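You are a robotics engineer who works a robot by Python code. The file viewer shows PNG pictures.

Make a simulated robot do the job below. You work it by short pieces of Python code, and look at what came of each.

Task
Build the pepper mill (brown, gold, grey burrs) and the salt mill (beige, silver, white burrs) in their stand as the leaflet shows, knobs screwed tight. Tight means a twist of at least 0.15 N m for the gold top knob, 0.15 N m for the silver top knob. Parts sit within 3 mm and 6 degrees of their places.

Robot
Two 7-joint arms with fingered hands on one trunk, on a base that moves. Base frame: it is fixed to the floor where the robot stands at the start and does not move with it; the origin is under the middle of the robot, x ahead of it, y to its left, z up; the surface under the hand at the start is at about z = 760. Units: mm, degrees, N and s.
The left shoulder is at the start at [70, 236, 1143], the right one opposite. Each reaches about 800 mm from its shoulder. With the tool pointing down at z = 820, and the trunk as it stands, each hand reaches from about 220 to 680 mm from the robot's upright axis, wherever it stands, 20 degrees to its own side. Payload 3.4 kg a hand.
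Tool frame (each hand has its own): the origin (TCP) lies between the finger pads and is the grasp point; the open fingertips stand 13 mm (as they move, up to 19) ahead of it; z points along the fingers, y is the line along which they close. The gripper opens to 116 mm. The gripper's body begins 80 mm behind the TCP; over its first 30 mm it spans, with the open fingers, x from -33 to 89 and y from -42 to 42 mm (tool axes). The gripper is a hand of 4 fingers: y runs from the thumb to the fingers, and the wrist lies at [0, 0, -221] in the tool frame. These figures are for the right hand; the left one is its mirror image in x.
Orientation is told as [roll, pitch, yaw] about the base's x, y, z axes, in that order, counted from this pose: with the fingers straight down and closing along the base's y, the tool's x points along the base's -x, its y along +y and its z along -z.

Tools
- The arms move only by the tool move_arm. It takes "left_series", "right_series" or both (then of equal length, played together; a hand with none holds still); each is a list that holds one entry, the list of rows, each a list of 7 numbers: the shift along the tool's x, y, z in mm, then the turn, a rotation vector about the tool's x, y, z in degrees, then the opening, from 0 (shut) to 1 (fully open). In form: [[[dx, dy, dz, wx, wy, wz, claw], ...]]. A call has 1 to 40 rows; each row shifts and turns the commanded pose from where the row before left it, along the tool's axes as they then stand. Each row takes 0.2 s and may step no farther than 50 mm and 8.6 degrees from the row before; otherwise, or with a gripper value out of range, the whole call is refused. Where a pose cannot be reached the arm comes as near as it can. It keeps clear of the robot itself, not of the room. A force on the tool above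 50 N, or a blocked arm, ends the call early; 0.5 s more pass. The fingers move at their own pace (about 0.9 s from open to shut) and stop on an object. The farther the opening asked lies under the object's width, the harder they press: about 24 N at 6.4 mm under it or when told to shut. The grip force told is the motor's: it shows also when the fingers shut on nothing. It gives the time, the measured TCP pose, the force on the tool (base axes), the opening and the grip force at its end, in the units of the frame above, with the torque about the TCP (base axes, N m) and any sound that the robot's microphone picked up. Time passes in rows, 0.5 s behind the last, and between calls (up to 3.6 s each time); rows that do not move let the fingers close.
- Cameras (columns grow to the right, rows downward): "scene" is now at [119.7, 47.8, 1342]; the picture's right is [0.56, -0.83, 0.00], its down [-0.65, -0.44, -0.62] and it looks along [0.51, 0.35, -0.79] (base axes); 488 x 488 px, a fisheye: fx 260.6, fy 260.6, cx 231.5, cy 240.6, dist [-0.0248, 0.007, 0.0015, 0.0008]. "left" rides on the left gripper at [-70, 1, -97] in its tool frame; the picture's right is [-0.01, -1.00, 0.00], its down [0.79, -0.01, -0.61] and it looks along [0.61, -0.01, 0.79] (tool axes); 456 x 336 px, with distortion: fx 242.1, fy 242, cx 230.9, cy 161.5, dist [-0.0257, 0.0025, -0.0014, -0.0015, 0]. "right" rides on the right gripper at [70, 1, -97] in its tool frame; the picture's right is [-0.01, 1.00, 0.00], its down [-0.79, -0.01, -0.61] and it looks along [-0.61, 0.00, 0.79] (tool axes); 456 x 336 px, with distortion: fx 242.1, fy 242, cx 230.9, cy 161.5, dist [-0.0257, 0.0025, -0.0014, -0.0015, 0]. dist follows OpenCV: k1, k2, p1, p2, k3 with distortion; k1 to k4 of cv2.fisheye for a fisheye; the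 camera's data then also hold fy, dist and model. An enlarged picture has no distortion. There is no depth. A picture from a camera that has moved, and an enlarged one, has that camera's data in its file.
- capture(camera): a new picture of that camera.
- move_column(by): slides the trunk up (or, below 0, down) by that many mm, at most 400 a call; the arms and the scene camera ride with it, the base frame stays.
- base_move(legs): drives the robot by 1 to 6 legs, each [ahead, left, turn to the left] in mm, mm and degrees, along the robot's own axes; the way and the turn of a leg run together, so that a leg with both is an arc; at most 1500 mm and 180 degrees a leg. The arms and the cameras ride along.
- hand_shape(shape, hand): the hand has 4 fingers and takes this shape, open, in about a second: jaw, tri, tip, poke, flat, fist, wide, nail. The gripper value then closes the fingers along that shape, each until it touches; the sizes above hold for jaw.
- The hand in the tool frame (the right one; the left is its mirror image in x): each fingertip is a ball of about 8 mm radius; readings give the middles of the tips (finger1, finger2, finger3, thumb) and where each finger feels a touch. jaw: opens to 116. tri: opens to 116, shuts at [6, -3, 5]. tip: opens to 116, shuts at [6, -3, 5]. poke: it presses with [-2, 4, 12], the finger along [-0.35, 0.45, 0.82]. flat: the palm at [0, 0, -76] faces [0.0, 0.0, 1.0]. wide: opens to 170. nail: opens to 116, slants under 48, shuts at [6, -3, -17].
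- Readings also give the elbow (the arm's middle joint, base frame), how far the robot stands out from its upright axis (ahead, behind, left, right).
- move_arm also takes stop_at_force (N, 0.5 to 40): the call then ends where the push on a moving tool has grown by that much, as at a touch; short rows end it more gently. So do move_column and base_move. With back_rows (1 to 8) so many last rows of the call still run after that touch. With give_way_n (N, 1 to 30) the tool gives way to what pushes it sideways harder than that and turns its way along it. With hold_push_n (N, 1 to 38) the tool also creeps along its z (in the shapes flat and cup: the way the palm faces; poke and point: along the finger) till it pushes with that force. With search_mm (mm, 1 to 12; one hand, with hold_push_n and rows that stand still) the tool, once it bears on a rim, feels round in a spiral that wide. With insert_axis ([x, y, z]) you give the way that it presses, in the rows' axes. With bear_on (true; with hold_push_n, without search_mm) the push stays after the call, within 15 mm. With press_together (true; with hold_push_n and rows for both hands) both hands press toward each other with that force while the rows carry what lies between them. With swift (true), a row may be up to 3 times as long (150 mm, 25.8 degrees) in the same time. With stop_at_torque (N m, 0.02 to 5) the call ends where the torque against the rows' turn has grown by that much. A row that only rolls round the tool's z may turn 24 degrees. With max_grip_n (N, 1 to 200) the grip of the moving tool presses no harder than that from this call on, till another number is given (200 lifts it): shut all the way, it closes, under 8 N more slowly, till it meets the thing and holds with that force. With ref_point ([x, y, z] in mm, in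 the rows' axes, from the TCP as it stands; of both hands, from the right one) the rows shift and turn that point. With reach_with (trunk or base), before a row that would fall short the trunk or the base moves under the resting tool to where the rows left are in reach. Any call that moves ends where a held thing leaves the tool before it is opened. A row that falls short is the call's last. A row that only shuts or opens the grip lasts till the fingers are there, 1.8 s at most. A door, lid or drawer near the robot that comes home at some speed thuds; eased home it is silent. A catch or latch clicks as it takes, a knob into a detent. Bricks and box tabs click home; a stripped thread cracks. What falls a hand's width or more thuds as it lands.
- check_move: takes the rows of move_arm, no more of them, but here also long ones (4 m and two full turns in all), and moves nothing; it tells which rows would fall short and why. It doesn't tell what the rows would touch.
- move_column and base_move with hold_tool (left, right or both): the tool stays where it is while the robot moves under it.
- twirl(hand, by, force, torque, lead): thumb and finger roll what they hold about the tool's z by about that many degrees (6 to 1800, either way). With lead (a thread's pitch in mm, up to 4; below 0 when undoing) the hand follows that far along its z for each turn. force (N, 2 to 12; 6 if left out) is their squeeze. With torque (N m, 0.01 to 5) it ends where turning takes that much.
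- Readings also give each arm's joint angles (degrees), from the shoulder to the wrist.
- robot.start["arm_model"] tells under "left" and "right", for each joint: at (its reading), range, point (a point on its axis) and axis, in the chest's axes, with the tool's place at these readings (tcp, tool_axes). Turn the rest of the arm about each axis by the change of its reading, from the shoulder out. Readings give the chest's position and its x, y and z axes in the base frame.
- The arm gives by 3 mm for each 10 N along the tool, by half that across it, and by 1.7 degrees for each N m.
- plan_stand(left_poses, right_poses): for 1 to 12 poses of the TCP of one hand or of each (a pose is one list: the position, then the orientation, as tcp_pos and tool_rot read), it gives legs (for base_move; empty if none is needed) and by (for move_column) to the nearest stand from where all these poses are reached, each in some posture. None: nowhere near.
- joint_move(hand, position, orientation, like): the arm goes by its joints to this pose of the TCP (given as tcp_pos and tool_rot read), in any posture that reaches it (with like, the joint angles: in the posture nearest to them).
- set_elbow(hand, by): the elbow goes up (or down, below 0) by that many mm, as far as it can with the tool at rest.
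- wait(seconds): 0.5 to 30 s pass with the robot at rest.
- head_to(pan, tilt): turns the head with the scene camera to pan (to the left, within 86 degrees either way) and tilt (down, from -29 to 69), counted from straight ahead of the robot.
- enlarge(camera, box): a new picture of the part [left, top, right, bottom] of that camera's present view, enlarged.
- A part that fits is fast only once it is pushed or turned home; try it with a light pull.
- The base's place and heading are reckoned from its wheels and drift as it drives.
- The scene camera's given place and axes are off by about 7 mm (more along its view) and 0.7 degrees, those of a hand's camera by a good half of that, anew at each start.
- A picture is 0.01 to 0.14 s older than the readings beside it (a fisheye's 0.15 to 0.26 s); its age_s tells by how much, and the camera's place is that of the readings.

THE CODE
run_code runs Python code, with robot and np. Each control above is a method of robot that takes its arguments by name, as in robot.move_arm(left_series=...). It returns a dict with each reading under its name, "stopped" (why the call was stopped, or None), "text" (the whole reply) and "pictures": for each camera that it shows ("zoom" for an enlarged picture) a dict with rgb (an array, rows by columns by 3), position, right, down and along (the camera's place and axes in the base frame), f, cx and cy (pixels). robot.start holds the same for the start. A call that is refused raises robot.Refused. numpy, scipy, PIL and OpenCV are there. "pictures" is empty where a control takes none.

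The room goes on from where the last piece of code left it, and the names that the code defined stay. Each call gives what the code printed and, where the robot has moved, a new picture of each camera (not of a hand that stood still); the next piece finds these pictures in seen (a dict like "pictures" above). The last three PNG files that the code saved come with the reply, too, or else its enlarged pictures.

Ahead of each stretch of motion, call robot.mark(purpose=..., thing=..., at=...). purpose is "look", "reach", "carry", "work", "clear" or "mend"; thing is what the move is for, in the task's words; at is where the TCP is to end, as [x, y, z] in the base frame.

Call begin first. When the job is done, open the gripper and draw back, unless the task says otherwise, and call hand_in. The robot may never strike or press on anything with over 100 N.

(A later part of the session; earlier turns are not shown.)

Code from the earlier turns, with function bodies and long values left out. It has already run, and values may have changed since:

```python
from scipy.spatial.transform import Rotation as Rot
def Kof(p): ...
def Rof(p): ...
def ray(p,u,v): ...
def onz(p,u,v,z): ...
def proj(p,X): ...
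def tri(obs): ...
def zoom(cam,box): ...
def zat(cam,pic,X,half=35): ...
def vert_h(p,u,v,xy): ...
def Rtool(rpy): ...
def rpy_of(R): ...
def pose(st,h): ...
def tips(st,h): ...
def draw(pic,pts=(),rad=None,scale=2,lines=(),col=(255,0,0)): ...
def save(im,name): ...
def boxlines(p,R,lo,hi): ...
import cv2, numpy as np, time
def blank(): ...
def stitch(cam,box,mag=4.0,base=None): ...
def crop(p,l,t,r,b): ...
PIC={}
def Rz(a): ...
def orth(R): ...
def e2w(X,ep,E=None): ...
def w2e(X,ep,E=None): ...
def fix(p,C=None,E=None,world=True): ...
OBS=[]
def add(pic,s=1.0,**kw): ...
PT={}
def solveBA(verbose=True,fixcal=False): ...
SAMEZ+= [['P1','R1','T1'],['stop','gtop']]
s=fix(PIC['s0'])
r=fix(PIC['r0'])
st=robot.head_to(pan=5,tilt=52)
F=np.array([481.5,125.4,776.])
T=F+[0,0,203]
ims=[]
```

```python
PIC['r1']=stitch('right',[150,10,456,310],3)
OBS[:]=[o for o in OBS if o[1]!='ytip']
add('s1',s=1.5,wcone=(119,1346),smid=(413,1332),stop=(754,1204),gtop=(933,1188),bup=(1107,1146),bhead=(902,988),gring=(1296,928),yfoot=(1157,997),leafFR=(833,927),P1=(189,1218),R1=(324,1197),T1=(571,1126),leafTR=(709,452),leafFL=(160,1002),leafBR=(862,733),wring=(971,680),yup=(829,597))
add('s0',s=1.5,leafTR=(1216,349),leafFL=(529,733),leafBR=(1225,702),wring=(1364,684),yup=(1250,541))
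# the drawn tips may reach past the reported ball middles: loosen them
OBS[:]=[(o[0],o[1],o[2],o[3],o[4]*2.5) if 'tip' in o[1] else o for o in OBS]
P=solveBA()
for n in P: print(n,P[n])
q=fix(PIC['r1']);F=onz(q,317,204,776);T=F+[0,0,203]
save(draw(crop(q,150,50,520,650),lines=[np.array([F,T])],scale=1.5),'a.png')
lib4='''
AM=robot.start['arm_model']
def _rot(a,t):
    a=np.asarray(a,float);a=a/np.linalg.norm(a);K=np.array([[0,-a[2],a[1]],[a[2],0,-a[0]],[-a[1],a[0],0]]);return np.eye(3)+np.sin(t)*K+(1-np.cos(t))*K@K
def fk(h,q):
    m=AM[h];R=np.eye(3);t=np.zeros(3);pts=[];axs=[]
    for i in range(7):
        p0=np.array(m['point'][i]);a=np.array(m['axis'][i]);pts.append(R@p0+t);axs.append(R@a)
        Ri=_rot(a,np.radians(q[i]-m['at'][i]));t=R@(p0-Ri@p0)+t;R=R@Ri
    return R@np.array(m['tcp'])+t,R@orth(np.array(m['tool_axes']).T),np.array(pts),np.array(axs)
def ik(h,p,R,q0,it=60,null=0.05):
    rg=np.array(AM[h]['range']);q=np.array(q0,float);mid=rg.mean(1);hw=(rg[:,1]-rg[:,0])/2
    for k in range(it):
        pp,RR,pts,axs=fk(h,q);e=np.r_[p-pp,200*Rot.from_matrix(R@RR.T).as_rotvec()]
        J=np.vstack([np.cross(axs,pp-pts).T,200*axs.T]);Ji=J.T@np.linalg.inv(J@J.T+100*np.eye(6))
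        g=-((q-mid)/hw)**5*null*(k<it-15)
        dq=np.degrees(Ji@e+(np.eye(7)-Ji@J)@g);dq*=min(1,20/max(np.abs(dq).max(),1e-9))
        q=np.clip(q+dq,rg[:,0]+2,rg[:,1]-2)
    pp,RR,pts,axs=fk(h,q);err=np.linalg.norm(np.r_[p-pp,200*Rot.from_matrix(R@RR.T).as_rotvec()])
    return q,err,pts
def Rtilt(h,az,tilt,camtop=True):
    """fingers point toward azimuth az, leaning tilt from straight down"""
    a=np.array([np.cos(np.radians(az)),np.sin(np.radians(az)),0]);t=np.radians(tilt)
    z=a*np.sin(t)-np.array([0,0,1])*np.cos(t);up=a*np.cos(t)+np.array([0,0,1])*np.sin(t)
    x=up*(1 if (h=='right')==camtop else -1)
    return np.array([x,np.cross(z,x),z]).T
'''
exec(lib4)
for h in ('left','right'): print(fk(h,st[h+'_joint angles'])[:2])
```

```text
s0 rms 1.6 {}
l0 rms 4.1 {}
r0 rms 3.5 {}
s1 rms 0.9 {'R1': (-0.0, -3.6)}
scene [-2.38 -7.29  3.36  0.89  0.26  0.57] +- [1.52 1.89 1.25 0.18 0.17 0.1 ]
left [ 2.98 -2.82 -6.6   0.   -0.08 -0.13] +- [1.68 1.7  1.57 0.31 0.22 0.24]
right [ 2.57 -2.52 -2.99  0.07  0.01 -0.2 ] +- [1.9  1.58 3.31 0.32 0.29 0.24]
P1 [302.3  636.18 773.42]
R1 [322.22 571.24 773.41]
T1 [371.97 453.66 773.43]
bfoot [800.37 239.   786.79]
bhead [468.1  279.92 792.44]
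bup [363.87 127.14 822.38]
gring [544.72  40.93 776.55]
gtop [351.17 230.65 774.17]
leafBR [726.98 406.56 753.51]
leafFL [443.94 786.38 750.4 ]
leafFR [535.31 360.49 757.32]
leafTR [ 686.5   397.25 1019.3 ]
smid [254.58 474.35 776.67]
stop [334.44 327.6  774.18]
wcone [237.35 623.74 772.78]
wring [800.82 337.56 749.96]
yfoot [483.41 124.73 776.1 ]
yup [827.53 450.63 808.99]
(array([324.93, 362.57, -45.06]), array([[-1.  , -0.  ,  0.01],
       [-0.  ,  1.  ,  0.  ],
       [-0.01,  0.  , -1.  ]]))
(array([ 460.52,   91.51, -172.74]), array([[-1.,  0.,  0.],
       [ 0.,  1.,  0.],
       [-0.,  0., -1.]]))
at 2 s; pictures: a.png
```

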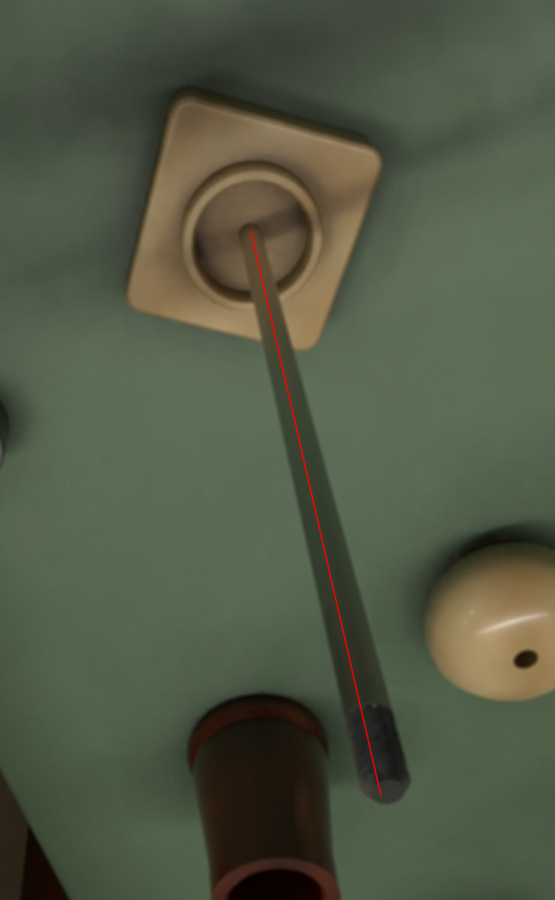

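```python
s=fix(PIC['s0']);s1=fix(PIC['s1']);r=fix(PIC['r0'])
ZT=758.
A=onz(s,1718,1603,ZT);B=onz(s,280,1172,ZT);TH=np.degrees(np.arctan2(B[1]-A[1],B[0]-A[0]))-90;print(A,B,TH)
T0=A.copy();T0[2]=0
def tab(X): return (np.asarray(X,float)-T0)@Rz(TH)     # -> (w depth,u left,z)
def untab(X): return np.asarray(X,float)@Rz(TH).T+T0
L=dict(saltP=onz(s,792,928,773),pepP=onz(s,590,880,773),ybase=PT['yfoot'],bbase=onz(s,1504,694,ZT+17),wcone=PT['wcone'],wring=onz(s,1364,684,ZT+16),gring=PT['gring'],spring=onz(s,1275,718,ZT),
 blow=onz(r,322,550,ZT+3),ylow=onz(r,336,742,ZT+3),smid=PT['smid'],gmid=onz(r,935,652,ZT+18),bup=PT['bup'],yup=onz(s,1247,618,ZT),stop=PT['stop'],gtop=PT['gtop'],bhead=PT['bhead'],yhead=onz(r,499,488,ZT+36),sknob=onz(s,380,1106,ZT+22),gknob=onz(s,1622,1450,ZT+22),
 leafFL=onz(s,529,733,ZT+2),leafFR=onz(s,1121,901,ZT+2),leafBR=onz(s,1225,702,ZT+2),leafTR=PT['leafTR'],tabBack=onz(s,1300,585,ZT),tabL=onz(s,103,890,ZT),robot=np.zeros(3))
for n in L: print(n,L[n],tab(L[n]))
def tryik(h,p,R,n=12,seed=0):
    rs=np.random.RandomState(seed);rg=np.array(AM[h]['range']);out=[]
    for i in range(n):
        q0=rg[:,0]+(rg[:,1]-rg[:,0])*rs.uniform(.15,.85,7);q,e,pts=ik(h,p,R,q0,it=80)
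        if e<2 and not any(np.abs(q-o[0]).max()<15 for o in out): out.append((q,pts[3]))
    return out
for h,sg in (('right',-1),('left',1)):
  for top,tl_ in ((True,55),(False,37)):
    for p in ([480,60*sg,790],[480,60*sg,1000],[700,200*sg,780]):
        print(h,top,p,[(np.round(q).astype(int).tolist(),np.round(e).astype(int).tolist()) for q,e in tryik(h,np.array(p)-[2,1,1143],Rtilt(h,-10*sg,tl_,top),6)])
```

```text
[356.76 -62.92 758.  ] [148.58 612.36 758.  ] 17.133886103502746
saltP [403.97 497.35 773.  ] [210.17 521.5  773.  ]
pepP [365.13 622.75 773.  ] [210.   652.77 773.  ]
ybase [483.41 124.73 776.1 ] [176.31 142.02 776.1 ]
bbase [814.69 242.9  775.  ] [527.7  157.34 775.  ]
wcone [237.35 623.74 772.78] [ 88.18 691.37 772.78]
wring [773.45 326.08 774.  ] [512.8  248.98 774.  ]
gring [544.72  40.93 776.55] [210.21  43.88 776.55]
spring [727.18 367.06 758.  ] [480.66 301.78 758.  ]
blow [684.56 138.86 761.  ] [372.7   96.26 761.  ]
ylow [879.69 159.73 761.  ] [565.32  58.71 761.  ]
smid [254.58 474.35 776.67] [ 60.64 543.53 776.67]
gmid [759.19 521.21 776.  ] [556.65 439.65 776.  ]
bup [363.87 127.14 822.38] [ 62.79 179.53 822.38]
yup [810.27 439.83 758.  ] [581.49 346.83 758.  ]
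stop [334.44 327.6  774.18] [ 93.72 379.76 774.18]
gtop [351.17 230.65 774.17] [ 81.15 282.19 774.17]
bhead [468.1  279.92 792.44] [207.4  294.83 792.44]
yhead [612.6  217.31 794.  ] [327.04 192.42 794.  ]
sknob [198.39 583.51 780.  ] [ 39.11 664.4  780.  ]
gknob [383.7  -5.  780. ] [ 42.81  47.41 780.  ]
leafFL [437.58 773.32 760.  ] [323.6  775.32 760.  ]
leafFR [533.78 359.04 760.  ] [293.47 351.09 760.  ]
leafBR [720.45 402.73 760.  ] [484.74 337.84 760.  ]
leafTR [ 686.5   397.25 1019.3 ] [ 450.67  342.61 1019.3 ]
tabBack [866.27 427.6  758.  ] [631.41 318.65 758.  ]
tabL [203.75 876.15 758.  ] [130.43 942.47 758.  ]
robot [0. 0. 0.] [-322.39  165.23    0.  ]
right True [480, -60, 790] [([26, 35, -70, 116, -14, -67, 161], [182, -373, -210]), ([9, 27, -52, 116, 161, 63, -36], [124, -340, -249]), ([-15, -4, -25, 116, -23, -50, 105], [21, -208, -269]), ([83, 27, -128, 116, 3, -72, -152], [317, -341, -50])]
right True [480, -60, 1000] [([72, 40, -78, 135, -153, 90, -12], [286, -393, -63]), ([63, 38, -69, 135, 22, -93, 161], [278, -385, -98]), ([7, -14, -30, 135, 158, 93, -85], [125, -159, -257]), ([12, -6, -32, 135, -17, -96, 103], [148, -195, -260]), ([132, 26, -130, 135, 43, -62, -153], [268, -341, 158])]
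right True [700, -200, 780] [([31, 18, -28, 68, -162, 36, -78], [225, -310, -214]), ([51, 34, -71, 68, 20, -29, 141], [262, -368, -144]), ([27, -8, 9, 68, 9, -42, 66], [216, -207, -230]), ([88, 26, -137, 68, 2, -21, -146], [321, -339, -30])]
right False [480, -60, 790] [([49, 35, -81, 114, -161, 75, 161], [251, -373, -154]), ([-6, -13, -22, 114, 162, 75, 95], [67, -166, -266]), ([3, 5, -32, 114, -8, -80, -67], [107, -246, -272])]
right False [480, -60, 1000] [([68, 32, -62, 124, -134, 100, 155], [299, -363, -81]), ([49, 20, -45, 124, 29, -112, -41], [280, -311, -158]), ([71, 34, -66, 124, 48, -98, -22], [300, -369, -66])]
right False [700, -200, 780] [([49, 22, -48, 58, -143, 52, 106], [279, -320, -155]), ([75, 28, -102, 58, -114, 35, 126], [311, -344, -70]), ([42, 12, -23, 58, 22, -58, -86], [267, -281, -184])]
left True [480, 60, 790] [([26, 35, -70, 116, -14, -67, 161], [181, 371, -209]), ([9, 27, -52, 116, 161, 62, -36], [124, 339, -247]), ([-16, -4, -25, 116, -22, -50, 105], [20, 205, -269]), ([82, 27, -128, 116, 2, -72, -152], [317, 339, -50])]
left True [480, 60, 1000] [([72, 41, -77, 135, -154, 90, -12], [284, 391, -64]), ([62, 38, -69, 135, 22, -92, 161], [277, 383, -97]), ([7, -14, -29, 135, 158, 93, -86], [124, 156, -257]), ([12, -6, -31, 135, -17, -96, 103], [147, 193, -259]), ([132, 27, -130, 135, 43, -62, -153], [267, 339, 158])]
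left True [700, 200, 780] [([31, 17, -27, 68, -162, 36, -79], [224, 304, -214]), ([51, 34, -71, 68, 20, -28, 141], [262, 364, -143]), ([27, -8, 10, 68, 9, -42, 65], [216, 203, -229]), ([88, 26, -137, 68, 2, -21, -146], [321, 336, -30])]
left False [480, 60, 790] [([49, 36, -81, 114, -161, 75, 161], [250, 370, -153]), ([-6, -13, -21, 114, 162, 75, 94], [67, 163, -265]), ([3, 5, -32, 114, -8, -79, -67], [107, 244, -271])]
left False [480, 60, 1000] [([67, 33, -62, 125, -134, 100, 155], [298, 360, -81]), ([49, 20, -45, 125, 29, -112, -41], [279, 309, -158]), ([71, 34, -65, 125, 48, -98, -23], [299, 366, -66])]
left False [700, 200, 780] [([49, 22, -47, 58, -143, 52, 105], [279, 317, -155]), ([75, 29, -102, 58, -113, 34, 125], [311, 340, -69]), ([42, 12, -23, 58, 22, -57, -87], [267, 278, -183])]
at 2 s; pictures: none, as the robot has not moved
```

```python
LT={n:tab(L[n]) for n in L}
def test(h,stand,P,az,tilt,q0,dz=0):
    w,u,hd=stand
    p=(np.array(P)-[w,u,1143+dz])@Rz(hd);q,e,pts=ik(h,p,Rtilt(h,az-hd,tilt),q0,it=100)
    el=pts[3]@Rz(hd).T+[w,u,1143+dz]
    return '%s err %.0f elbow %s wrist(ch) %s'%(np.round(q).astype(int).tolist(),e,np.round(el).astype(int).tolist(),np.round(pts[5]).astype(int).tolist())
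q0=[50,20,-60,100,20,-60,130]
for stand in [(-200,480,0),(-230,480,10)]:
    print(stand)
    for n,z,az in [('saltP',800,25),('saltP',1020,25),('pepP',800,25),('pepP',1020,25),('bbase',940,5),('wring',770,5),('spring',770,22),('ylow',820,-10),('yup',820,30),('blow',820,-10),('gring',770,-20),('gtop',770,20),('stop',770,40),('bup',810,10),('bhead',780,10)]:
        print(' R',n,z,az,test('right',stand,[*LT[n][:2],z],az,55,q0))
    for n,z,az in [('saltP',800,-25),('saltP',1020,-25),('wcone',770,-50),('smid',770,-60)]:
        print(' L',n,z,az,test('left',stand,[*LT[n][:2],z],az,55,q0))
    print(' L rest',test('left',stand,[120,757,1008],-58,95,q0))
```

```text
(-200, 480, 0)
 R saltP 800 25 [-2, 14, -53, 118, -23, -59, 126] err 0 elbow [-124, 198, 872] wrist(ch) [246, -35, -216]
 R saltP 1020 25 [35, 6, -55, 136, 1, -104, 128] err 0 elbow [37, 235, 927] wrist(ch) [246, -35, 4]
 R pepP 800 25 [7, -8, -63, 94, -33, -62, 134] err 0 elbow [-85, 305, 879] wrist(ch) [246, 96, -216]
 R pepP 1020 25 [41, -15, -65, 110, -7, -100, 135] err 0 elbow [47, 337, 958] wrist(ch) [246, 96, 4]
 R bbase 940 5 [52, 41, -41, 74, 43, -47, 107] err 0 elbow [52, 75, 1026] wrist(ch) [547, -338, -76]
 R wring 770 5 [37, 22, -37, 61, 16, -32, 115] err 0 elbow [42, 156, 948] wrist(ch) [532, -247, -246]
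 R spring 770 22 [41, 32, -55, 69, 40, -25, 103] err 0 elbow [40, 117, 969] wrist(ch) [513, -246, -246]
 R ylow 820 -10 [60, 25, -47, 26, 44, -23, 100] err 0 elbow [99, 143, 1031] wrist(ch) [587, -390, -196]
 R yup 820 30 [68, -1, -53, 4, 102, -29, 28] err 24 elbow [127, 268, 1057] wrist(ch) [609, -215, -203]
 R blow 820 -10 [0, 44, -10, 105, 13, -47, 128] err 0 elbow [-102, 56, 942] wrist(ch) [394, -352, -196]
 R gring 770 -20 [-1, 90, -54, 122, -22, -52, 170] err 144 elbow [-116, -32, 1120] wrist(ch) [241, -374, -246]
 R gtop 770 20 [-64, 42, -5, 141, -33, -20, 142] err 25 elbow [-305, 62, 1026] wrist(ch) [123, -260, -243]
 R stop 770 40 [-30, 60, -39, 138, -23, -28, 139] err 0 elbow [-189, 14, 999] wrist(ch) [155, -217, -246]
 R bup 810 10 [88, 145, -145, 142, -35, -9, 159] err 88 elbow [-348, 71, 1126] wrist(ch) [96, -380, -197]
 R bhead 780 10 [-28, 40, -22, 132, -16, -44, 136] err 0 elbow [-209, 75, 938] wrist(ch) [229, -217, -236]
 L saltP 800 -25 [-7, 31, -44, 128, -13, -53, 126] err 0 elbow [-141, 837, 898] wrist(ch) [246, 118, -216]
 L saltP 1020 -25 [33, 29, -44, 142, 18, -98, 133] err 52 elbow [21, 830, 948] wrist(ch) [279, 114, -11]
 L wcone 770 -50 [-6, 95, -62, 132, -96, -17, 170] err 212 elbow [-119, 989, 1141] wrist(ch) [171, 347, -244]
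 L smid 770 -60 [-11, 68, -55, 137, -1, -19, 118] err 0 elbow [-140, 958, 1017] wrist(ch) [170, 220, -246]
 L rest [39, 117, -89, 127, 31, 65, 119] err 0 elbow [-194, 971, 1220] wrist(ch) [203, 464, -154]
(-230, 480, 10)
 R saltP 800 25 [-6, 18, -44, 122, -22, -59, 128] err 0 elbow [-115, 191, 876] wrist(ch) [266, -82, -216]
 R saltP 1020 25 [32, 15, -46, 140, 2, -106, 129] err 0 elbow [45, 236, 925] wrist(ch) [266, -82, 4]
 R pepP 800 25 [7, -3, -55, 99, -33, -63, 135] err 0 elbow [-80, 304, 875] wrist(ch) [288, 47, -216]
 R pepP 1020 25 [38, -8, -56, 115, -10, -102, 132] err 0 elbow [43, 349, 943] wrist(ch) [288, 47, 4]
 R bbase 940 5 [45, 55, -36, 76, 48, -45, 109] err 0 elbow [52, 71, 1039] wrist(ch) [510, -433, -76]
 R wring 770 5 [31, 32, -29, 65, 18, -32, 117] err 0 elbow [43, 152, 950] wrist(ch) [511, -341, -246]
 R spring 770 22 [35, 43, -48, 72, 41, -23, 107] err 0 elbow [45, 113, 978] wrist(ch) [492, -337, -246]
 R ylow 820 -10 [54, 39, -43, 32, 46, -23, 104] err 0 elbow [96, 137, 1026] wrist(ch) [540, -491, -196]
 R yup 820 30 [66, 14, -45, 11, 93, -30, 33] err 1 elbow [137, 257, 1050] wrist(ch) [605, -334, -196]
 R blow 820 -10 [-13, 45, 7, 106, 15, -46, 128] err 0 elbow [-104, 63, 949] wrist(ch) [357, -420, -196]
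 R gring 770 -20 [118, 133, -145, 124, -15, -38, 170] err 110 elbow [-228, 25, 1039] wrist(ch) [213, -446, -198]
 R gtop 770 20 [-64, 43, 3, 142, -54, -23, 170] err 113 elbow [-254, 44, 1029] wrist(ch) [145, -282, -227]
 R stop 770 40 [-48, 58, -20, 139, -30, -27, 148] err 0 elbow [-177, 17, 1020] wrist(ch) [144, -245, -246]
 R bup 810 10 [88, 145, -145, 142, -48, -6, 170] err 78 elbow [-305, 52, 1127] wrist(ch) [96, -380, -197]
 R bhead 780 10 [-40, 31, -6, 134, -13, -41, 131] err 0 elbow [-224, 97, 944] wrist(ch) [217, -258, -236]
 L saltP 800 -25 [8, 22, -52, 116, -3, -52, 118] err 0 elbow [-165, 814, 888] wrist(ch) [292, 68, -216]
 L saltP 1020 -25 [42, 20, -51, 134, 22, -90, 127] err 0 elbow [-29, 827, 960] wrist(ch) [292, 68, 4]
 L wcone 770 -50 [55, 80, -108, 124, 38, 2, 101] err 0 elbow [-195, 992, 1094] wrist(ch) [259, 310, -246]
 L smid 770 -60 [19, 58, -74, 129, 30, -22, 94] err 0 elbow [-182, 948, 989] wrist(ch) [235, 182, -246]
 L rest [25, 98, -60, 120, 25, 54, 132] err 0 elbow [-244, 994, 1161] wrist(ch) [310, 416, -154]
at 2 s; pictures: none, as the robot has not moved
```

```python
lib5='''
from scipy.ndimage import uniform_filter1d
CLAW={'left':1.0,'right':1.0}
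def WP(p,R=None,c=None,v=40,w=8.0): return dict(p=np.array(p,float),R=R,c=c,v=v,w=w)
def dense(h,wps,start=None):
    p,R=start or pose(st,h);c=CLAW[h];ts=[0];Ps=[p];Qs=[Rot.from_matrix(R).as_quat()];Cs=[c]
    for k in wps:
        R2=R if k['R'] is None else k['R'];c2=c if k['c'] is None else k['c']
        rv=Rot.from_matrix(R.T@R2).as_rotvec();T=max(np.linalg.norm(k['p']-p)/k['v'],np.degrees(np.linalg.norm(rv))/k['w'],abs(c2-c)/0.25,1e-3)
        t0=ts[-1]
        for a in np.linspace(0,1,21)[1:]:
            ts.append(t0+a*T);Ps.append(p+(k['p']-p)*a);q=Rot.from_matrix(R@Rot.from_rotvec(rv*a).as_matrix()).as_quat()
            Qs.append(q if q@Qs[-1]>0 else -q);Cs.append(c+(c2-c)*a)
        p,R,c=k['p'],R2,c2
    return np.array(ts),np.c_[np.array(Ps),np.array(Qs),np.array(Cs)]
def sample(h,wps,n=None,sm=1.5,start=None):
    ts,D=dense(h,wps,start);T=ts[-1]+sm
    n=n or max(1,int(np.ceil(T)))
    g=np.arange(-sm*2,ts[-1]+sm*2,0.01);A=np.array([np.interp(g,ts,D[:,i]) for i in range(8)]).T
    if sm>0: A=uniform_filter1d(A,max(1,int(sm*100)),axis=0,mode='nearest')
    tt=np.linspace(-sm/2,ts[-1]+sm/2,n+1);B=np.array([np.interp(tt,g,A[:,i]) for i in range(8)]).T;B[0]=D[0];B[-1]=D[-1]
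    return [(b[:3],Rot.from_quat(b[3:7]).as_matrix(),float(np.clip(b[7],0,1))) for b in B]
def rows_of(S):
    return [[*map(float,a[1].T@(b[0]-a[0])),*map(float,np.degrees(Rot.from_matrix(a[1].T@b[1]).as_rotvec())),b[2]] for a,b in zip(S[:-1],S[1:])]
def azt(h,R):
    z=R[:,2];return np.degrees(np.arctan2(z[1],z[0])),np.degrees(np.arccos(-z[2])),np.degrees(np.arcsin(R[2,1]))
def brief(h=None):
    for k in ([h] if h else ['left','right']):
        p,R=pose(st,k)
        print(k,p,'az,tilt,roll',np.array(azt(k,R)),'F',st[k+'_wrist_force'],'T',st[k+'_wrist_torque'],'gap',st[k+'_finger_gap'],'grip',st[k+'_grasp_force'],'q',np.round(st[k+'_joint angles']).astype(int).tolist(),'elb',st[k+'_elbow'])
    extra=[l for l in st['text'].split('\\n') if not any(l.startswith(a) for a in ('left_','right_','clock','trunk travel','stands out','chest','head pan','robot x')) or 'touch' in l]
    print('t',st['clock'],'stopped:',st['stopped'],extra)
def plan(left=None,right=None,sm=1.5,hold=0):
    W={h:w for h,w in (('left',left),('right',right)) if w}
    n=max(len(sample(h,w,sm=sm))-1 for h,w in W.items())
    S={h:sample(h,w,n,sm) for h,w in W.items()}
    for h in S: S[h]+= [S[h][-1]]*hold
    return S
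def chk(left=None,right=None,sm=1.5):
    S=plan(left,right,sm);r=robot.check_move(**{h+'_series':[rows_of(S[h])] for h in S});print(len(list(S.values())[0])-1,'rows:',r['text']);return S
def go(left=None,right=None,sm=1.5,hold=0,quiet=False,**kw):
    global st
    S=plan(left,right,sm,hold);RW={h:rows_of(S[h]) for h in S};n=len(list(RW.values())[0])
    for i in range(0,n,40):
        st=robot.move_arm(**{h+'_series':[RW[h][i:i+40]] for h in RW},**kw)
        if st['stopped']: break
    for h in S: CLAW[h]=S[h][-1][2]
    if not quiet: brief(list(S)[0] if len(S)==1 else None)
    return st
def chest():
    return np.array(st['chest position']),orth(np.array(st['chest axes']).T)
def simq(h,S,step=3,null=0.01):
    c,Rc=chest();q=np.array(st[h+'_joint angles'])
    for i,(p,R,_) in enumerate(S):
        q,e,pts=ik(h,Rc.T@(p-c),Rc.T@R,q,it=25,null=null)
        if i%step==0 or i==len(S)-1: print(i,np.round(p).astype(int).tolist(),np.round(q).astype(int).tolist(),'err %.0f'%e,'elb',np.round(Rc@pts[3]+c).astype(int).tolist())
def avec(az): return np.array([np.cos(np.radians(az)),np.sin(np.radians(az)),0])
UP=np.array([0,0,1.])
def Rroll(R,a): return R@Rz(a)
'''
exec(lib5)
SH=np.array([483.4,124.7,0])
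Rg=Rtilt('right',10,55)
w=[WP([460,96,1020],Rroll(Rtilt('right',10,0),-155)),WP([440,100,1055],Rroll(Rtilt('right',10,20),-90)),WP([425,110,1020],Rroll(Rtilt('right',10,45),-25)),WP(SH-50*avec(10)+955*UP,Rg)]
S=chk(right=w);simq('right',S['right'])
```

```text
24 rows: every row is in reach
right fingertips at the last pose, as now bent (base frame): [[459.0, 51.0, 968.0], [438.0, 47.0, 937.0], [415.0, 177.0, 937.0], [437.0, 181.0, 968.0]]
0 [465, 96, 968] [91, -7, -82, 64, 87, -98, -19] err 0 elb [338, -177, 1150]
3 [459, 96, 1020] [96, -6, -79, 65, 91, -101, -1] err 0 elb [336, -179, 1178]
6 [452, 98, 1034] [98, -1, -80, 76, 90, -96, 28] err 0 elb [339, -203, 1188]
9 [445, 99, 1046] [101, 1, -81, 85, 87, -94, 57] err 0 elb [337, -214, 1202]
12 [439, 101, 1052] [104, 2, -83, 92, 83, -92, 85] err 0 elb [335, -219, 1213]
15 [433, 104, 1040] [103, 5, -86, 102, 73, -87, 115] err 0 elb [337, -233, 1209]
18 [428, 108, 1028] [102, 4, -89, 108, 62, -89, 146] err 0 elb [338, -227, 1201]
21 [428, 112, 998] [90, 1, -90, 111, 42, -97, 170] err 0 elb [344, -213, 1144]
24 [434, 116, 955] [60, 0, -83, 111, 7, -103, 170] err 0 elb [308, -207, 1010]
at 2 s; pictures: scene
```

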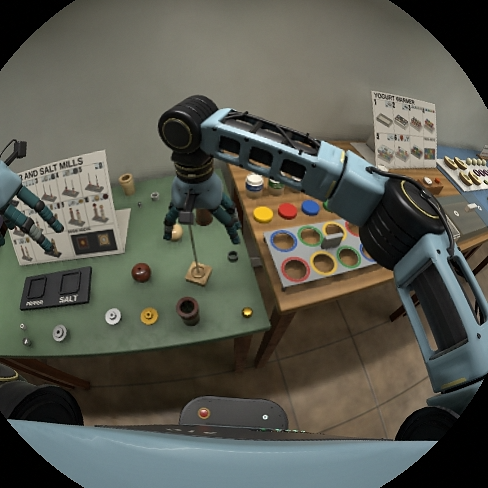

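```python
robot.mark(purpose='reach',thing='beige base with shaft',at=[483,125,950])
go(right=w)
st=robot.hand_shape(shape='tip',hand='right');brief('right');print(st['right_fingertips'])
```

```text
right [433.4 113.6 955.2] az,tilt,roll [10.07 55.2  -0.17] F [0.5, 0.3, 0.6] T [0.0, -0.01, 0.04] gap 115.8 grip 0.0 q [63, 1, -85, 112, 9, -104, 172] elb [314.7, -211.6, 1020.9]
t 7.8 stopped: None ["right joints allow a turn about the tool's z of: [30.0, -260.0]"]
right [433.3 114.1 955.4] az,tilt,roll [10.07 55.2  -0.17] F [-0.6, -0.4, -0.8] T [0.03, 0.01, -0.02] gap 115.8 grip 0.0 q [63, 1, -85, 112, 9, -104, 172] elb [314.7, -211.7, 1018.4]
t 8.7 stopped: None []
[[19.4, 65.9, 5.1], [-19.1, 65.8, 4.9], [-19.1, -66.0, 5.3], [18.2, -65.6, 4.7]]
at 9 s; pictures: scene, right
```

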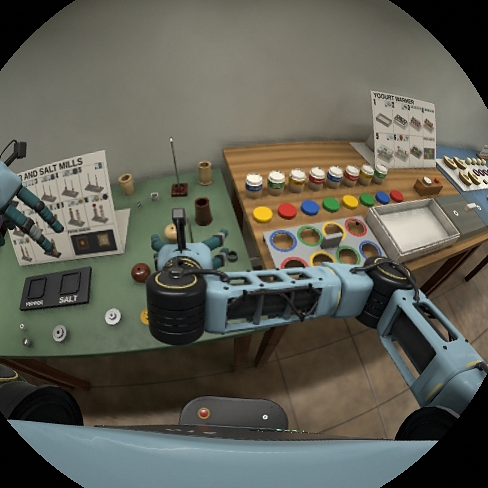

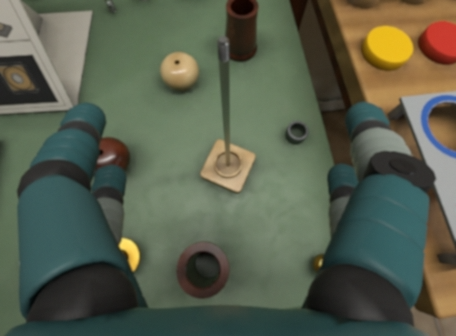

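```python
PIC['r2']=stitch('right',[40,0,350,310],3)
PIC['s2']=stitch('scene',[105,130,245,270],5)
save(PIC['r2']['rgb'],'a.png');save(PIC['s2']['rgb'],'b.png')
```

```text
at 9 s; pictures: a.png, b.png
```

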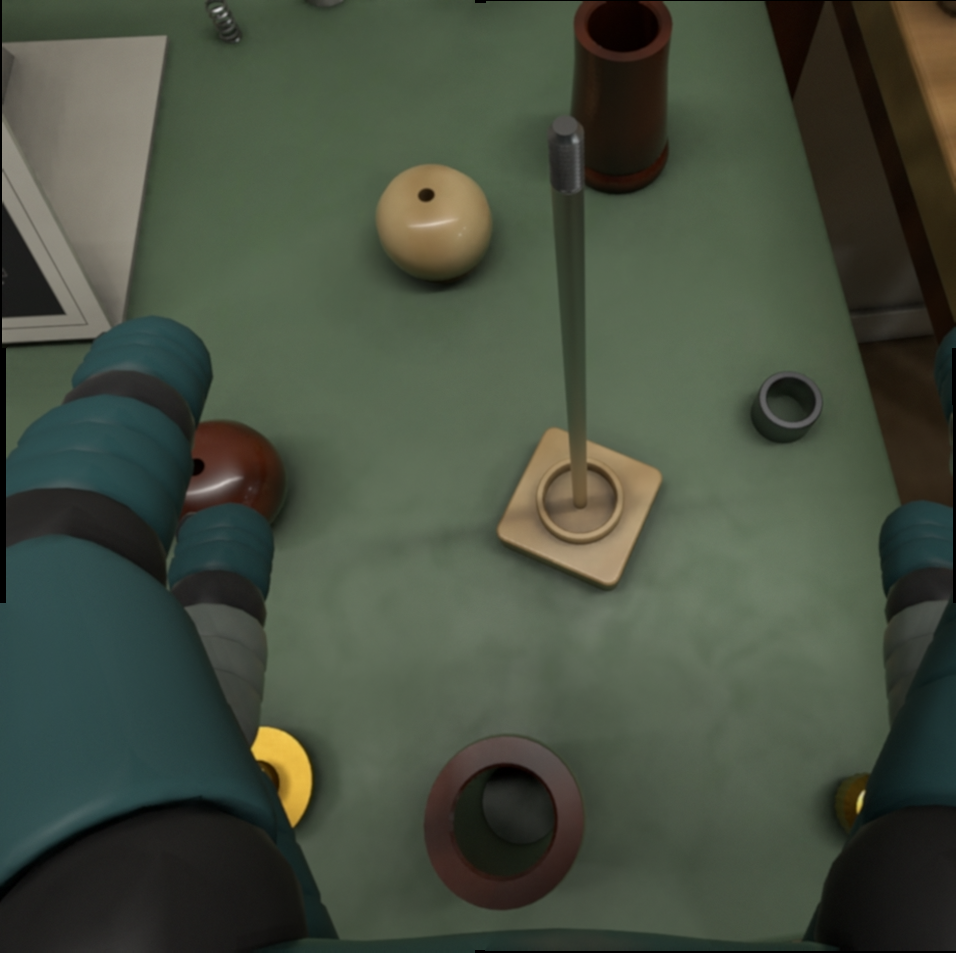

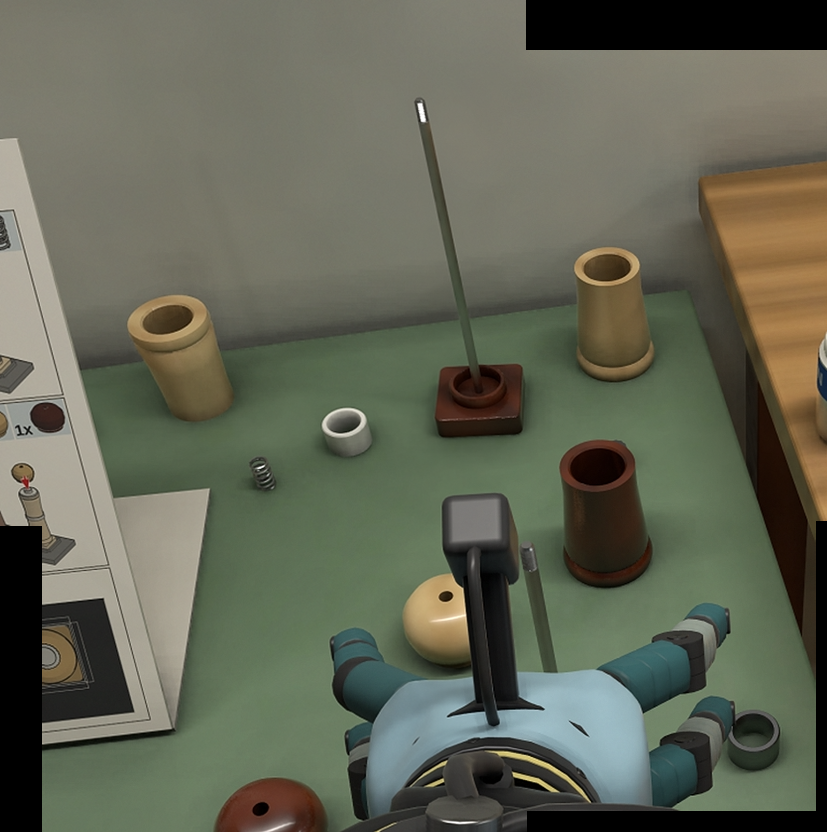

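```python
add('r2',s=1.5,yfoot=(580,504),ytip=(565,125),yhead=(426,195),gring=(790,400),bup=(504,821),bhead=(197,466),leafBR=(167,36),blow=(622,24))
add('s2',s=1.5,ytip=(528,548),yhead=(446,596),gring=(755,732),bhead=(260,809),wring=(345,424),yup=(169,318),bfoot=(477,390),btip=(419,100),ylow=(607,267),blow=(597,465),leafBR=(210,488),leafFR=(175,729),leafTR=(18,139))
add('r1',s=1.5,ytip=(407.3,577.3),yfoot=(316,204))
add('r0',s=1.5,yhead=(499,488),blow=(333,648),ylow=(346,835))
add('s0',s=1.5,btip=(1573,406))
OBS[:]=[o for o in OBS if not (o[1]=='yfoot' and o[0] in('s0','r0'))]
SAMEZ+=[['yfoot','bfoot'],['ytip','btip'],['gring','wring'],['blow','ylow'],['bup','yup'],['bhead','yhead'],['leafFR','leafFL','leafBR']]
PT['ytip']=np.array([483,125,979.]);PT['btip']=np.array([815,243,979.])
P=solveBA()
for n in P: print(n,P[n],tab(P[n]))
```

```text
s0 rms 1.8 {'bfoot': (-3.6, -0.1)}
l0 rms 4.3 {}
r0 rms 8.2 {}
s1 rms 1.1 {'R1': (-0.2, -3.4)}
r2 rms 0.5 {}
s2 rms 1.0 {'ytip': (-0.9, -3.0)}
r1 rms 0.5 {}
scene [-2.46 -8.79  3.13  0.85  0.29  0.6 ] +- [1.03 1.35 0.99 0.11 0.09 0.07]
left [ 2.78 -2.92 -7.31  0.12 -0.14 -0.17] +- [1.66 1.64 1.45 0.28 0.21 0.18]
right [ 1.64 -0.97  1.1   0.18  0.45 -0.25] +- [0.46 0.42 1.63 0.07 0.08 0.12]
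P1 [303.51 637.36 773.24] [155.42 684.89 773.24]
R1 [323.43 572.3  773.23] [155.29 616.85 773.23]
T1 [373.25 454.5  773.24] [168.19 489.61 773.24]
bfoot [809.43 243.6  779.47] [522.88 159.56 779.47]
bhead [470.55 281.68 789.63] [210.26 295.79 789.63]
blow [693.41 141.91 824.85] [382.05  96.56 824.85]
btip [807.9  243.33 980.63] [521.34 159.75 980.63]
bup [365.05 127.4  821.91] [ 63.99 179.43 821.91]
gring [551.48  40.67 768.19] [216.6   41.63 768.19]
gtop [352.37 231.18 773.82] [ 82.45 282.35 773.82]
leafBR [724.17 404.62 757.83] [488.85 338.56 757.83]
leafFL [441.45 777.74 757.83] [328.6  778.41 757.83]
leafFR [536.31 360.65 757.83] [296.36 351.88 757.83]
leafTR [ 682.17  394.21 1022.9 ] [ 445.64  340.98 1022.9 ]
smid [255.68 475.26 776.53] [ 61.96 544.07 776.53]
stop [335.63 328.3  773.83] [ 95.06 380.08 773.83]
wcone [238.47 624.81 772.75] [ 89.57 692.06 772.75]
wring [781.19 328.76 768.19] [520.98 249.26 768.19]
yfoot [483.81 124.56 779.47] [176.64 141.73 779.47]
yhead [617.03 220.55 789.63] [332.23 194.22 789.63]
ylow [886.24 163.86 824.85] [572.79  60.74 824.85]
ytip [481.56 123.76 980.63] [174.26 141.63 980.63]
yup [812.84 441.18 821.91] [584.35 347.36 821.91]
at 9 s; pictures: none, as the robot has not moved
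```

```python
q=fix(PIC['r2']);c=np.array([onz(q,u,v,776) for u,v in [(551,426),(664,474),(614,590),(495,537)]])
print([(np.linalg.norm(c[i]-c[i-1]).round(1),np.degrees(np.arctan2(*(c[i]-c[i-1])[1::-1])).round(1)) for i in range(4)],c.mean(0))
SH=np.array([482.5,124.2,0])
go(right=[WP(SH-32*avec(10)+948*UP+[0,1,0],Rg,0.25,v=10)],hold=1);print(st['right_fingertips'])
```

```text
[(np.float64(54.8), np.float64(-14.5)), (np.float64(53.4), np.float64(-104.9)), (np.float64(54.5), np.float64(166.1)), (np.float64(54.0), np.float64(75.4))] [484.26 124.45 776.  ]
right [450.6 118.4 947.8] az,tilt,roll [ 9.94 55.   -0.11] F [0.5, 0.2, -0.9] T [0.0, 0.02, 0.03] gap 30.4 grip 2.8 q [55, 0, -80, 109, 2, -101, 164] elb [298.0, -205.7, 993.5]
t 10.5 stopped: None ["right joints allow a turn about the tool's z of: [30.0, -290.0]"]
[[18.6, 24.3, 5.1], [-18.8, 24.9, 4.6], [-19.0, -23.7, 4.9], [19.4, -23.2, 5.7]]
at 11 s; pictures: scene, right
```

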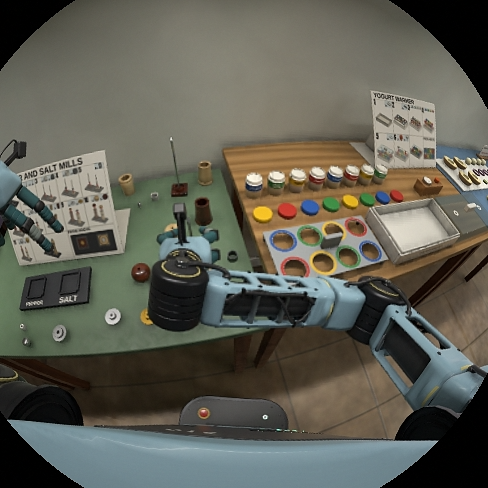

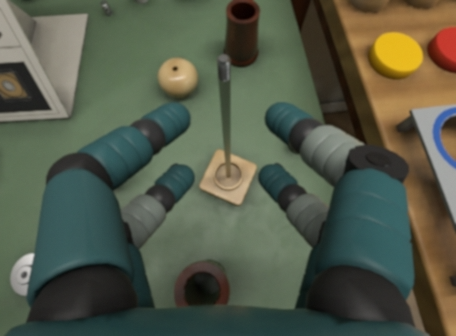

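```python
def PIN(h): return np.array([-19 if h=='right' else 19,0,5.])
def tcp_for(h,P,R): return np.asarray(P,float)-R@PIN(h)
def pinch(h):
    p,R=pose(st,h);return p+R@PIN(h)
def grip(h,c,**kw):
    global st
    st=robot.move_arm(**{h+'_series':[[[0,0,0,0,0,0,c]]]},**kw);CLAW[h]=c;brief(h);print(st[h+'_fingertips'])
go(right=[WP(tcp_for('right',SH+915*UP,Rg),Rg,0.18,v=15)])
print(pinch('right'))
grip('right',0.0)
print(st['text'])
```

```text
right [489.2 127.5 933.8] az,tilt,roll [ 9.9 54.9  0. ] F [0.7, 0.2, 0.1] T [0.01, 0.01, 0.0] gap 20.4 grip 0.0 q [47, -3, -72, 100, -6, -93, 155] elb [274.4, -195.6, 965.0]
t 12.0 stopped: None ["right joints allow a turn about the tool's z of: [30.0, -310.0]"]
[482.47 126.32 915.38]
right [490.1 127.  932.4] az,tilt,roll [ 9.9 54.9  0. ] F [-0.3, 0.2, -0.6] T [0.01, -0.02, 0.0] gap 1.0 grip 24.4 q [47, -3, -72, 100, -6, -93, 155] elb [274.4, -195.6, 965.0]
t 13.5 stopped: None ['right_touch: [-, [-18.4, 1.6, 4.8], [-18.3, -3.6, 5.5], -]', "right joints allow a turn about the tool's z of: [30.0, -310.0]"]
[[18.5, 4.8, 3.2], [-18.9, 7.8, 3.4], [-19.3, -8.3, 4.0], [18.8, -4.6, 3.6]]
clock: 13.5
left_tcp_pos: [330.2, 366.8, 1094.7]
left_tool_rot: [-0.1, 0.1, 0.0]
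left_wrist_force: [0.7, -1.3, -0.5]
left_mean force: [-0.01, 0.36, 0.05]
left_wrist_torque: [0.0, 0.01, 0.01]
left_finger_gap: 116.0
left_grasp_force: 0.0
left_shape: jaw
left_fingertips: [[-19.1, 66.7, 4.7], [19.2, 66.0, 5.0], [19.8, -66.2, 5.4], [-19.4, -66.4, 5.1]]
left_joint angles: [16.9, 100.7, 12.4, 120.7, -64.8, 109.1, -55.4]
left_elbow: [80.3, 501.7, 1208.0]
right_tcp_pos: [490.1, 127.0, 932.4]
right_tool_rot: [0.0, 54.9, -170.1]
right_wrist_force: [-0.3, 0.2, -0.6]
right_mean force: [-0.08, -0.05, -0.22]
right_wrist_torque: [0.01, -0.02, 0.0]
right_finger_gap: 1.0
right_grasp_force: 24.4
right_shape: tip
right_fingertips: [[18.5, 4.8, 3.2], [-18.9, 7.8, 3.4], [-19.3, -8.3, 4.0], [18.8, -4.6, 3.6]]
right_touch: [-, [-18.4, 1.6, 4.8], [-18.3, -3.6, 5.5], -]
right_joint angles: [46.8, -3.2, -71.8, 100.1, -5.7, -92.8, 154.7]
right_elbow: [274.4, -195.6, 965.0]
right joints allow a turn about the tool's z of: [30.0, -310.0]
trunk travel left (down, up): [-650.0, 290.0]
robot x, y, heading: [-6.2, 5.7, 0.0]
stands out: [518.0, 263.0, 576.0, 291.0]
chest position: [2.0, 1.4, 1143.7]
chest axes: [[1.0, 0.0, -0.0021], [0.0, 1.0, -0.0019], [0.0021, 0.0019, 1.0]]
head pan, tilt: [5.0, 52.0]
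at 13 s; pictures: scene, right
```

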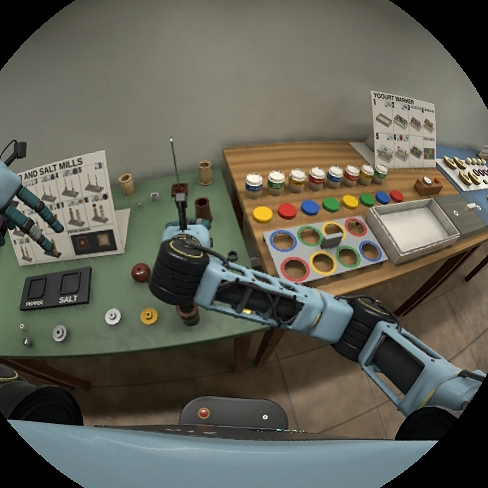

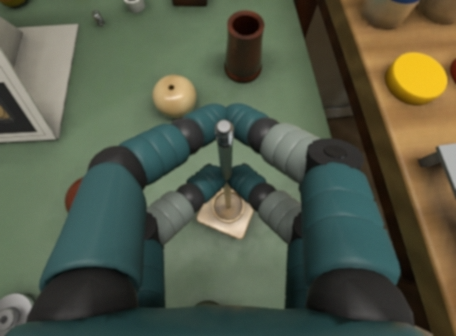

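```python
PIC['r3']=stitch('right',[170,100,290,260],4)
robot.mark(purpose='carry',thing='beige base with shaft',at=[410,500,940])
p,R=pose(st,'right')
go(right=[WP(p+[0,0,20],v=10)],hold=3);print(st['right_mean force'],st['right_fingertips'])
PIC['r4']=stitch('right',[170,100,290,260],4)
save(np.hstack([PIC['r3']['rgb'][:600],PIC['r4']['rgb'][:600]]),'a.png')
```

```text
right [489.  125.2 953.8] az,tilt,roll [10.02 54.9  -0.06] F [0.5, -0.1, -0.1] T [-0.02, -0.05, -0.01] gap 1.3 grip 23.9 q [48, -4, -70, 101, -5, -95, 153] elb [276.9, -188.6, 969.1]
t 15.2 stopped: None ["right joints allow a turn about the tool's z of: [30.0, -320.0]"]
[-0.24, 0.19, 0.12] [[19.1, 8.0, 4.8], [-19.0, 3.1, 2.0], [-18.9, -2.9, 2.3], [19.5, -0.5, -0.1]]
at 15 s; pictures: scene, right, a.png
```

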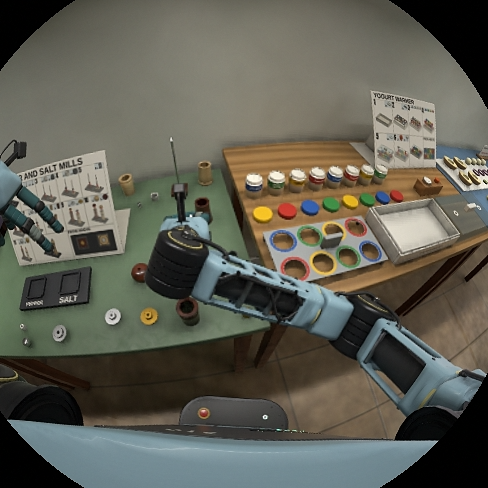

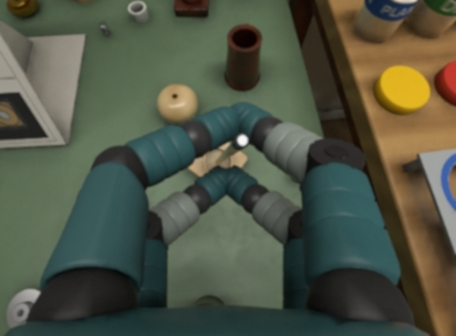

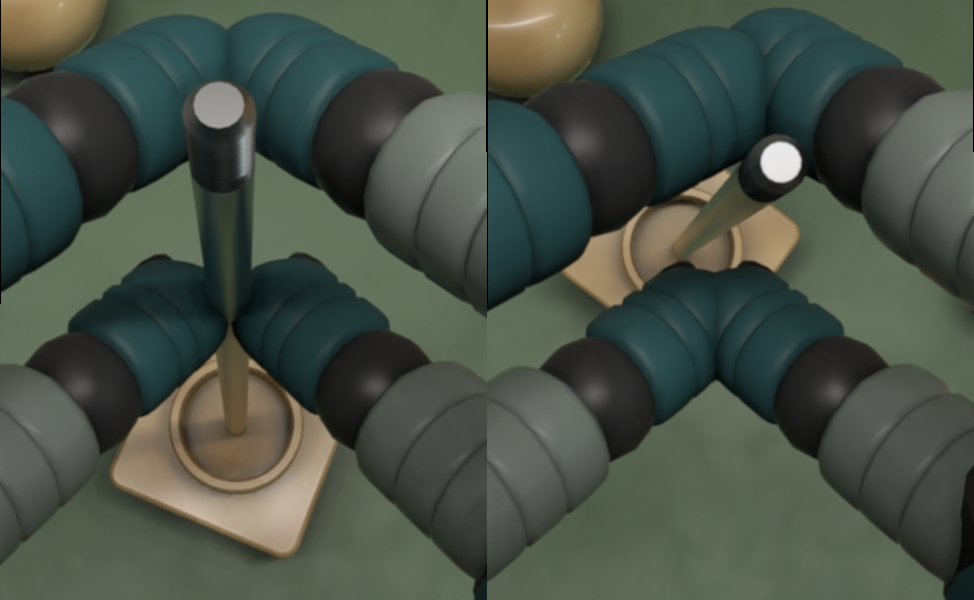

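```python
r=robot.capture(camera='right');print(r['text'])
PIC['r5']=stitch('right',[150,70,310,230],4)
save(PIC['r5']['rgb'],'a.png')
z=zoom('scene',[150,190,230,270]);save(draw(z),'b.png')
```

```text
taken
at 15 s; pictures: a.png, b.png
```

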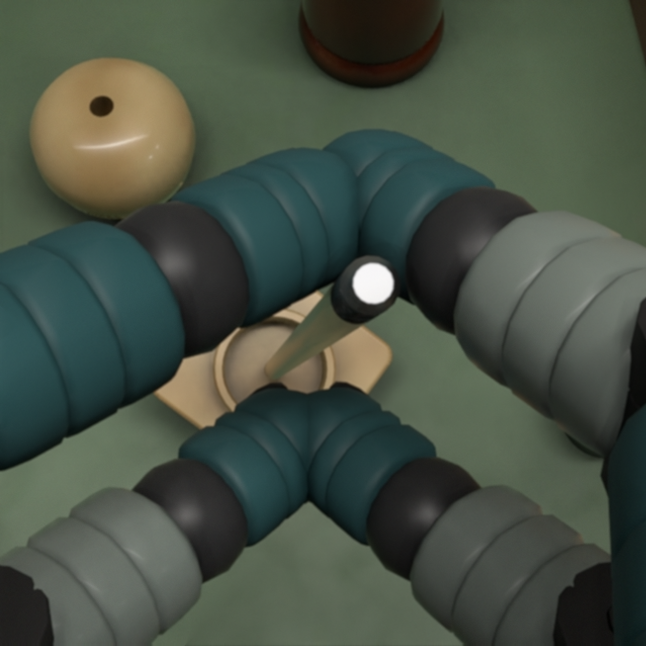

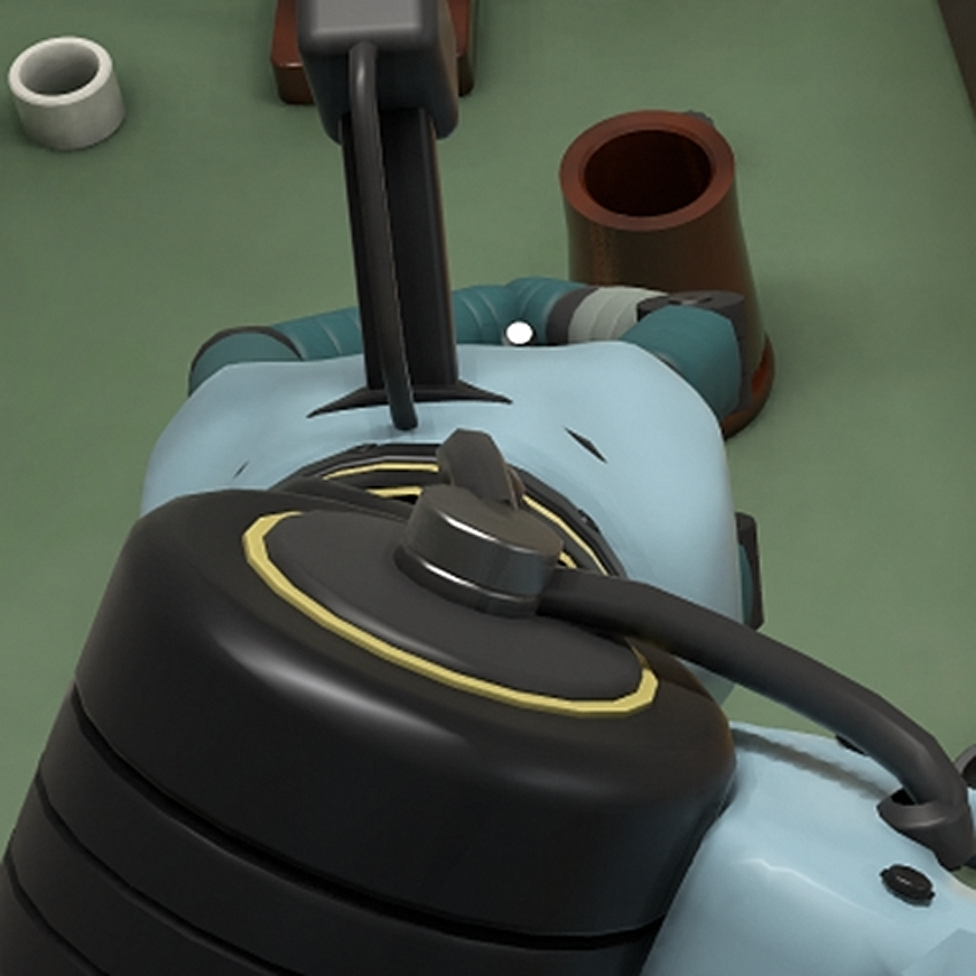

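```python
z['cam']='scene';z['ep']=0
q=fix(PIC['r5']);zs=fix(z)
T,e=tri([(q,373,284),(zs,259.3,166.3)]);print(T,e)
d=ray(q,373,284);print('tip by size',q['position']+d*(968.4*3.9/43)/(d@q['along']))
for zf in (776,782,790):
    F=onz(q,277,368,zf);print(F,np.linalg.norm(T-F),np.degrees(np.arccos((T-F)[2]/np.linalg.norm(T-F))),np.linalg.norm(F-q['position']))
print(tips(st,'right'))
q3=fix(PIC['r3']);print('before',onz(q3,237,429,779),onz(q3,219,105,980.6),np.linalg.norm(onz(q3,170,425,786)-onz(q3,303,425,786)))
print('collar now',[np.linalg.norm(onz(q,215,368,zz)-onz(q,334,368,zz)) for zz in (780,786,795,805)])
print(st['text'][st['text'].find('right_tcp'):])
```

```text
[488.63 119.71 978.75] [0.16 0.16]
tip by size [486.36 119.75 983.95]
[540.43 148.95 776.  ] 211.29608676022298 16.351607963351764 304.034102902465
[538.6  148.32 782.  ] 205.00234294180504 16.312672026508743 297.72907089031463
[536.16 147.47 790.  ] 196.61180971788966 16.257846123627942 289.32236154078083
[[505.07 119.89 966.66]
 [480.39 120.55 937.1 ]
 [479.64 126.52 937.02]
 [499.88 127.61 969.81]]
before [484.96 125.76 779.  ] [483.89 125.3  980.6 ] 35.217866175779385
collar now [np.float64(36.79557427462808), np.float64(36.021813494326814), np.float64(34.86117232387483), np.float64(33.571571023372705)]
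right_tcp_pos: [489.0, 125.2, 953.8]
right_tool_rot: [-0.1, 54.9, -170.1]
right_wrist_force: [0.5, -0.1, -0.1]
right_mean force: [-0.24, 0.19, 0.12]
right_wrist_torque: [-0.02, -0.05, -0.01]
right_finger_gap: 1.3
right_grasp_force: 23.9
right_shape: tip
right_fingertips: [[19.1, 8.0, 4.8], [-19.0, 3.1, 2.0], [-18.9, -2.9, 2.3], [19.5, -0.5, -0.1]]
right_joint angles: [47.9, -4.2, -70.0, 101.3, -4.8, -95.2, 152.9]
right_elbow: [276.9, -188.6, 969.1]
right joints allow a turn about the tool's z of: [30.0, -320.0]
trunk travel left (down, up): [-650.0, 290.0]
robot x, y, heading: [-6.2, 5.7, 0.0]
stands out: [519.0, 263.0, 576.0, 291.0]
chest position: [1.8, 1.4, 1143.7]
chest axes: [[1.0, 0.0, -0.0019], [0.0, 1.0, -0.0018], [0.0019, 0.0018, 1.0]]
head pan, tilt: [5.0, 52.0]
at 15 s; pictures: none, as the robot has not moved
```

```python
robot.mark(purpose='mend',thing='beige base with shaft',at=[535,151,950])
p,R=pose(st,'right')
go(right=[WP(p+42*avec(29.6)+[0,0,-5],v=5)],hold=2);print(st['right_fingertips'])
PIC['r6']=stitch('right',[160,90,300,260],4)
save(PIC['r6']['rgb'],'a.png')
```

```text
right [526.5 146.5 949.6] az,tilt,roll [10.  54.8  0. ] F [-0.3, -0.2, 0.0] T [0.0, 0.02, -0.02] gap 0.0 grip 14.7 q [50, -9, -68, 90, -4, -88, 152] elb [282.2, -167.9, 980.7]
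t 18.2 stopped: None ["right joints allow a turn about the tool's z of: [30.0, -320.0]"]
[[19.1, 8.0, 4.8], [-18.9, 3.5, 2.5], [-18.6, -3.9, 2.9], [19.4, -1.1, 1.6]]
at 18 s; pictures: scene, right, a.png
```

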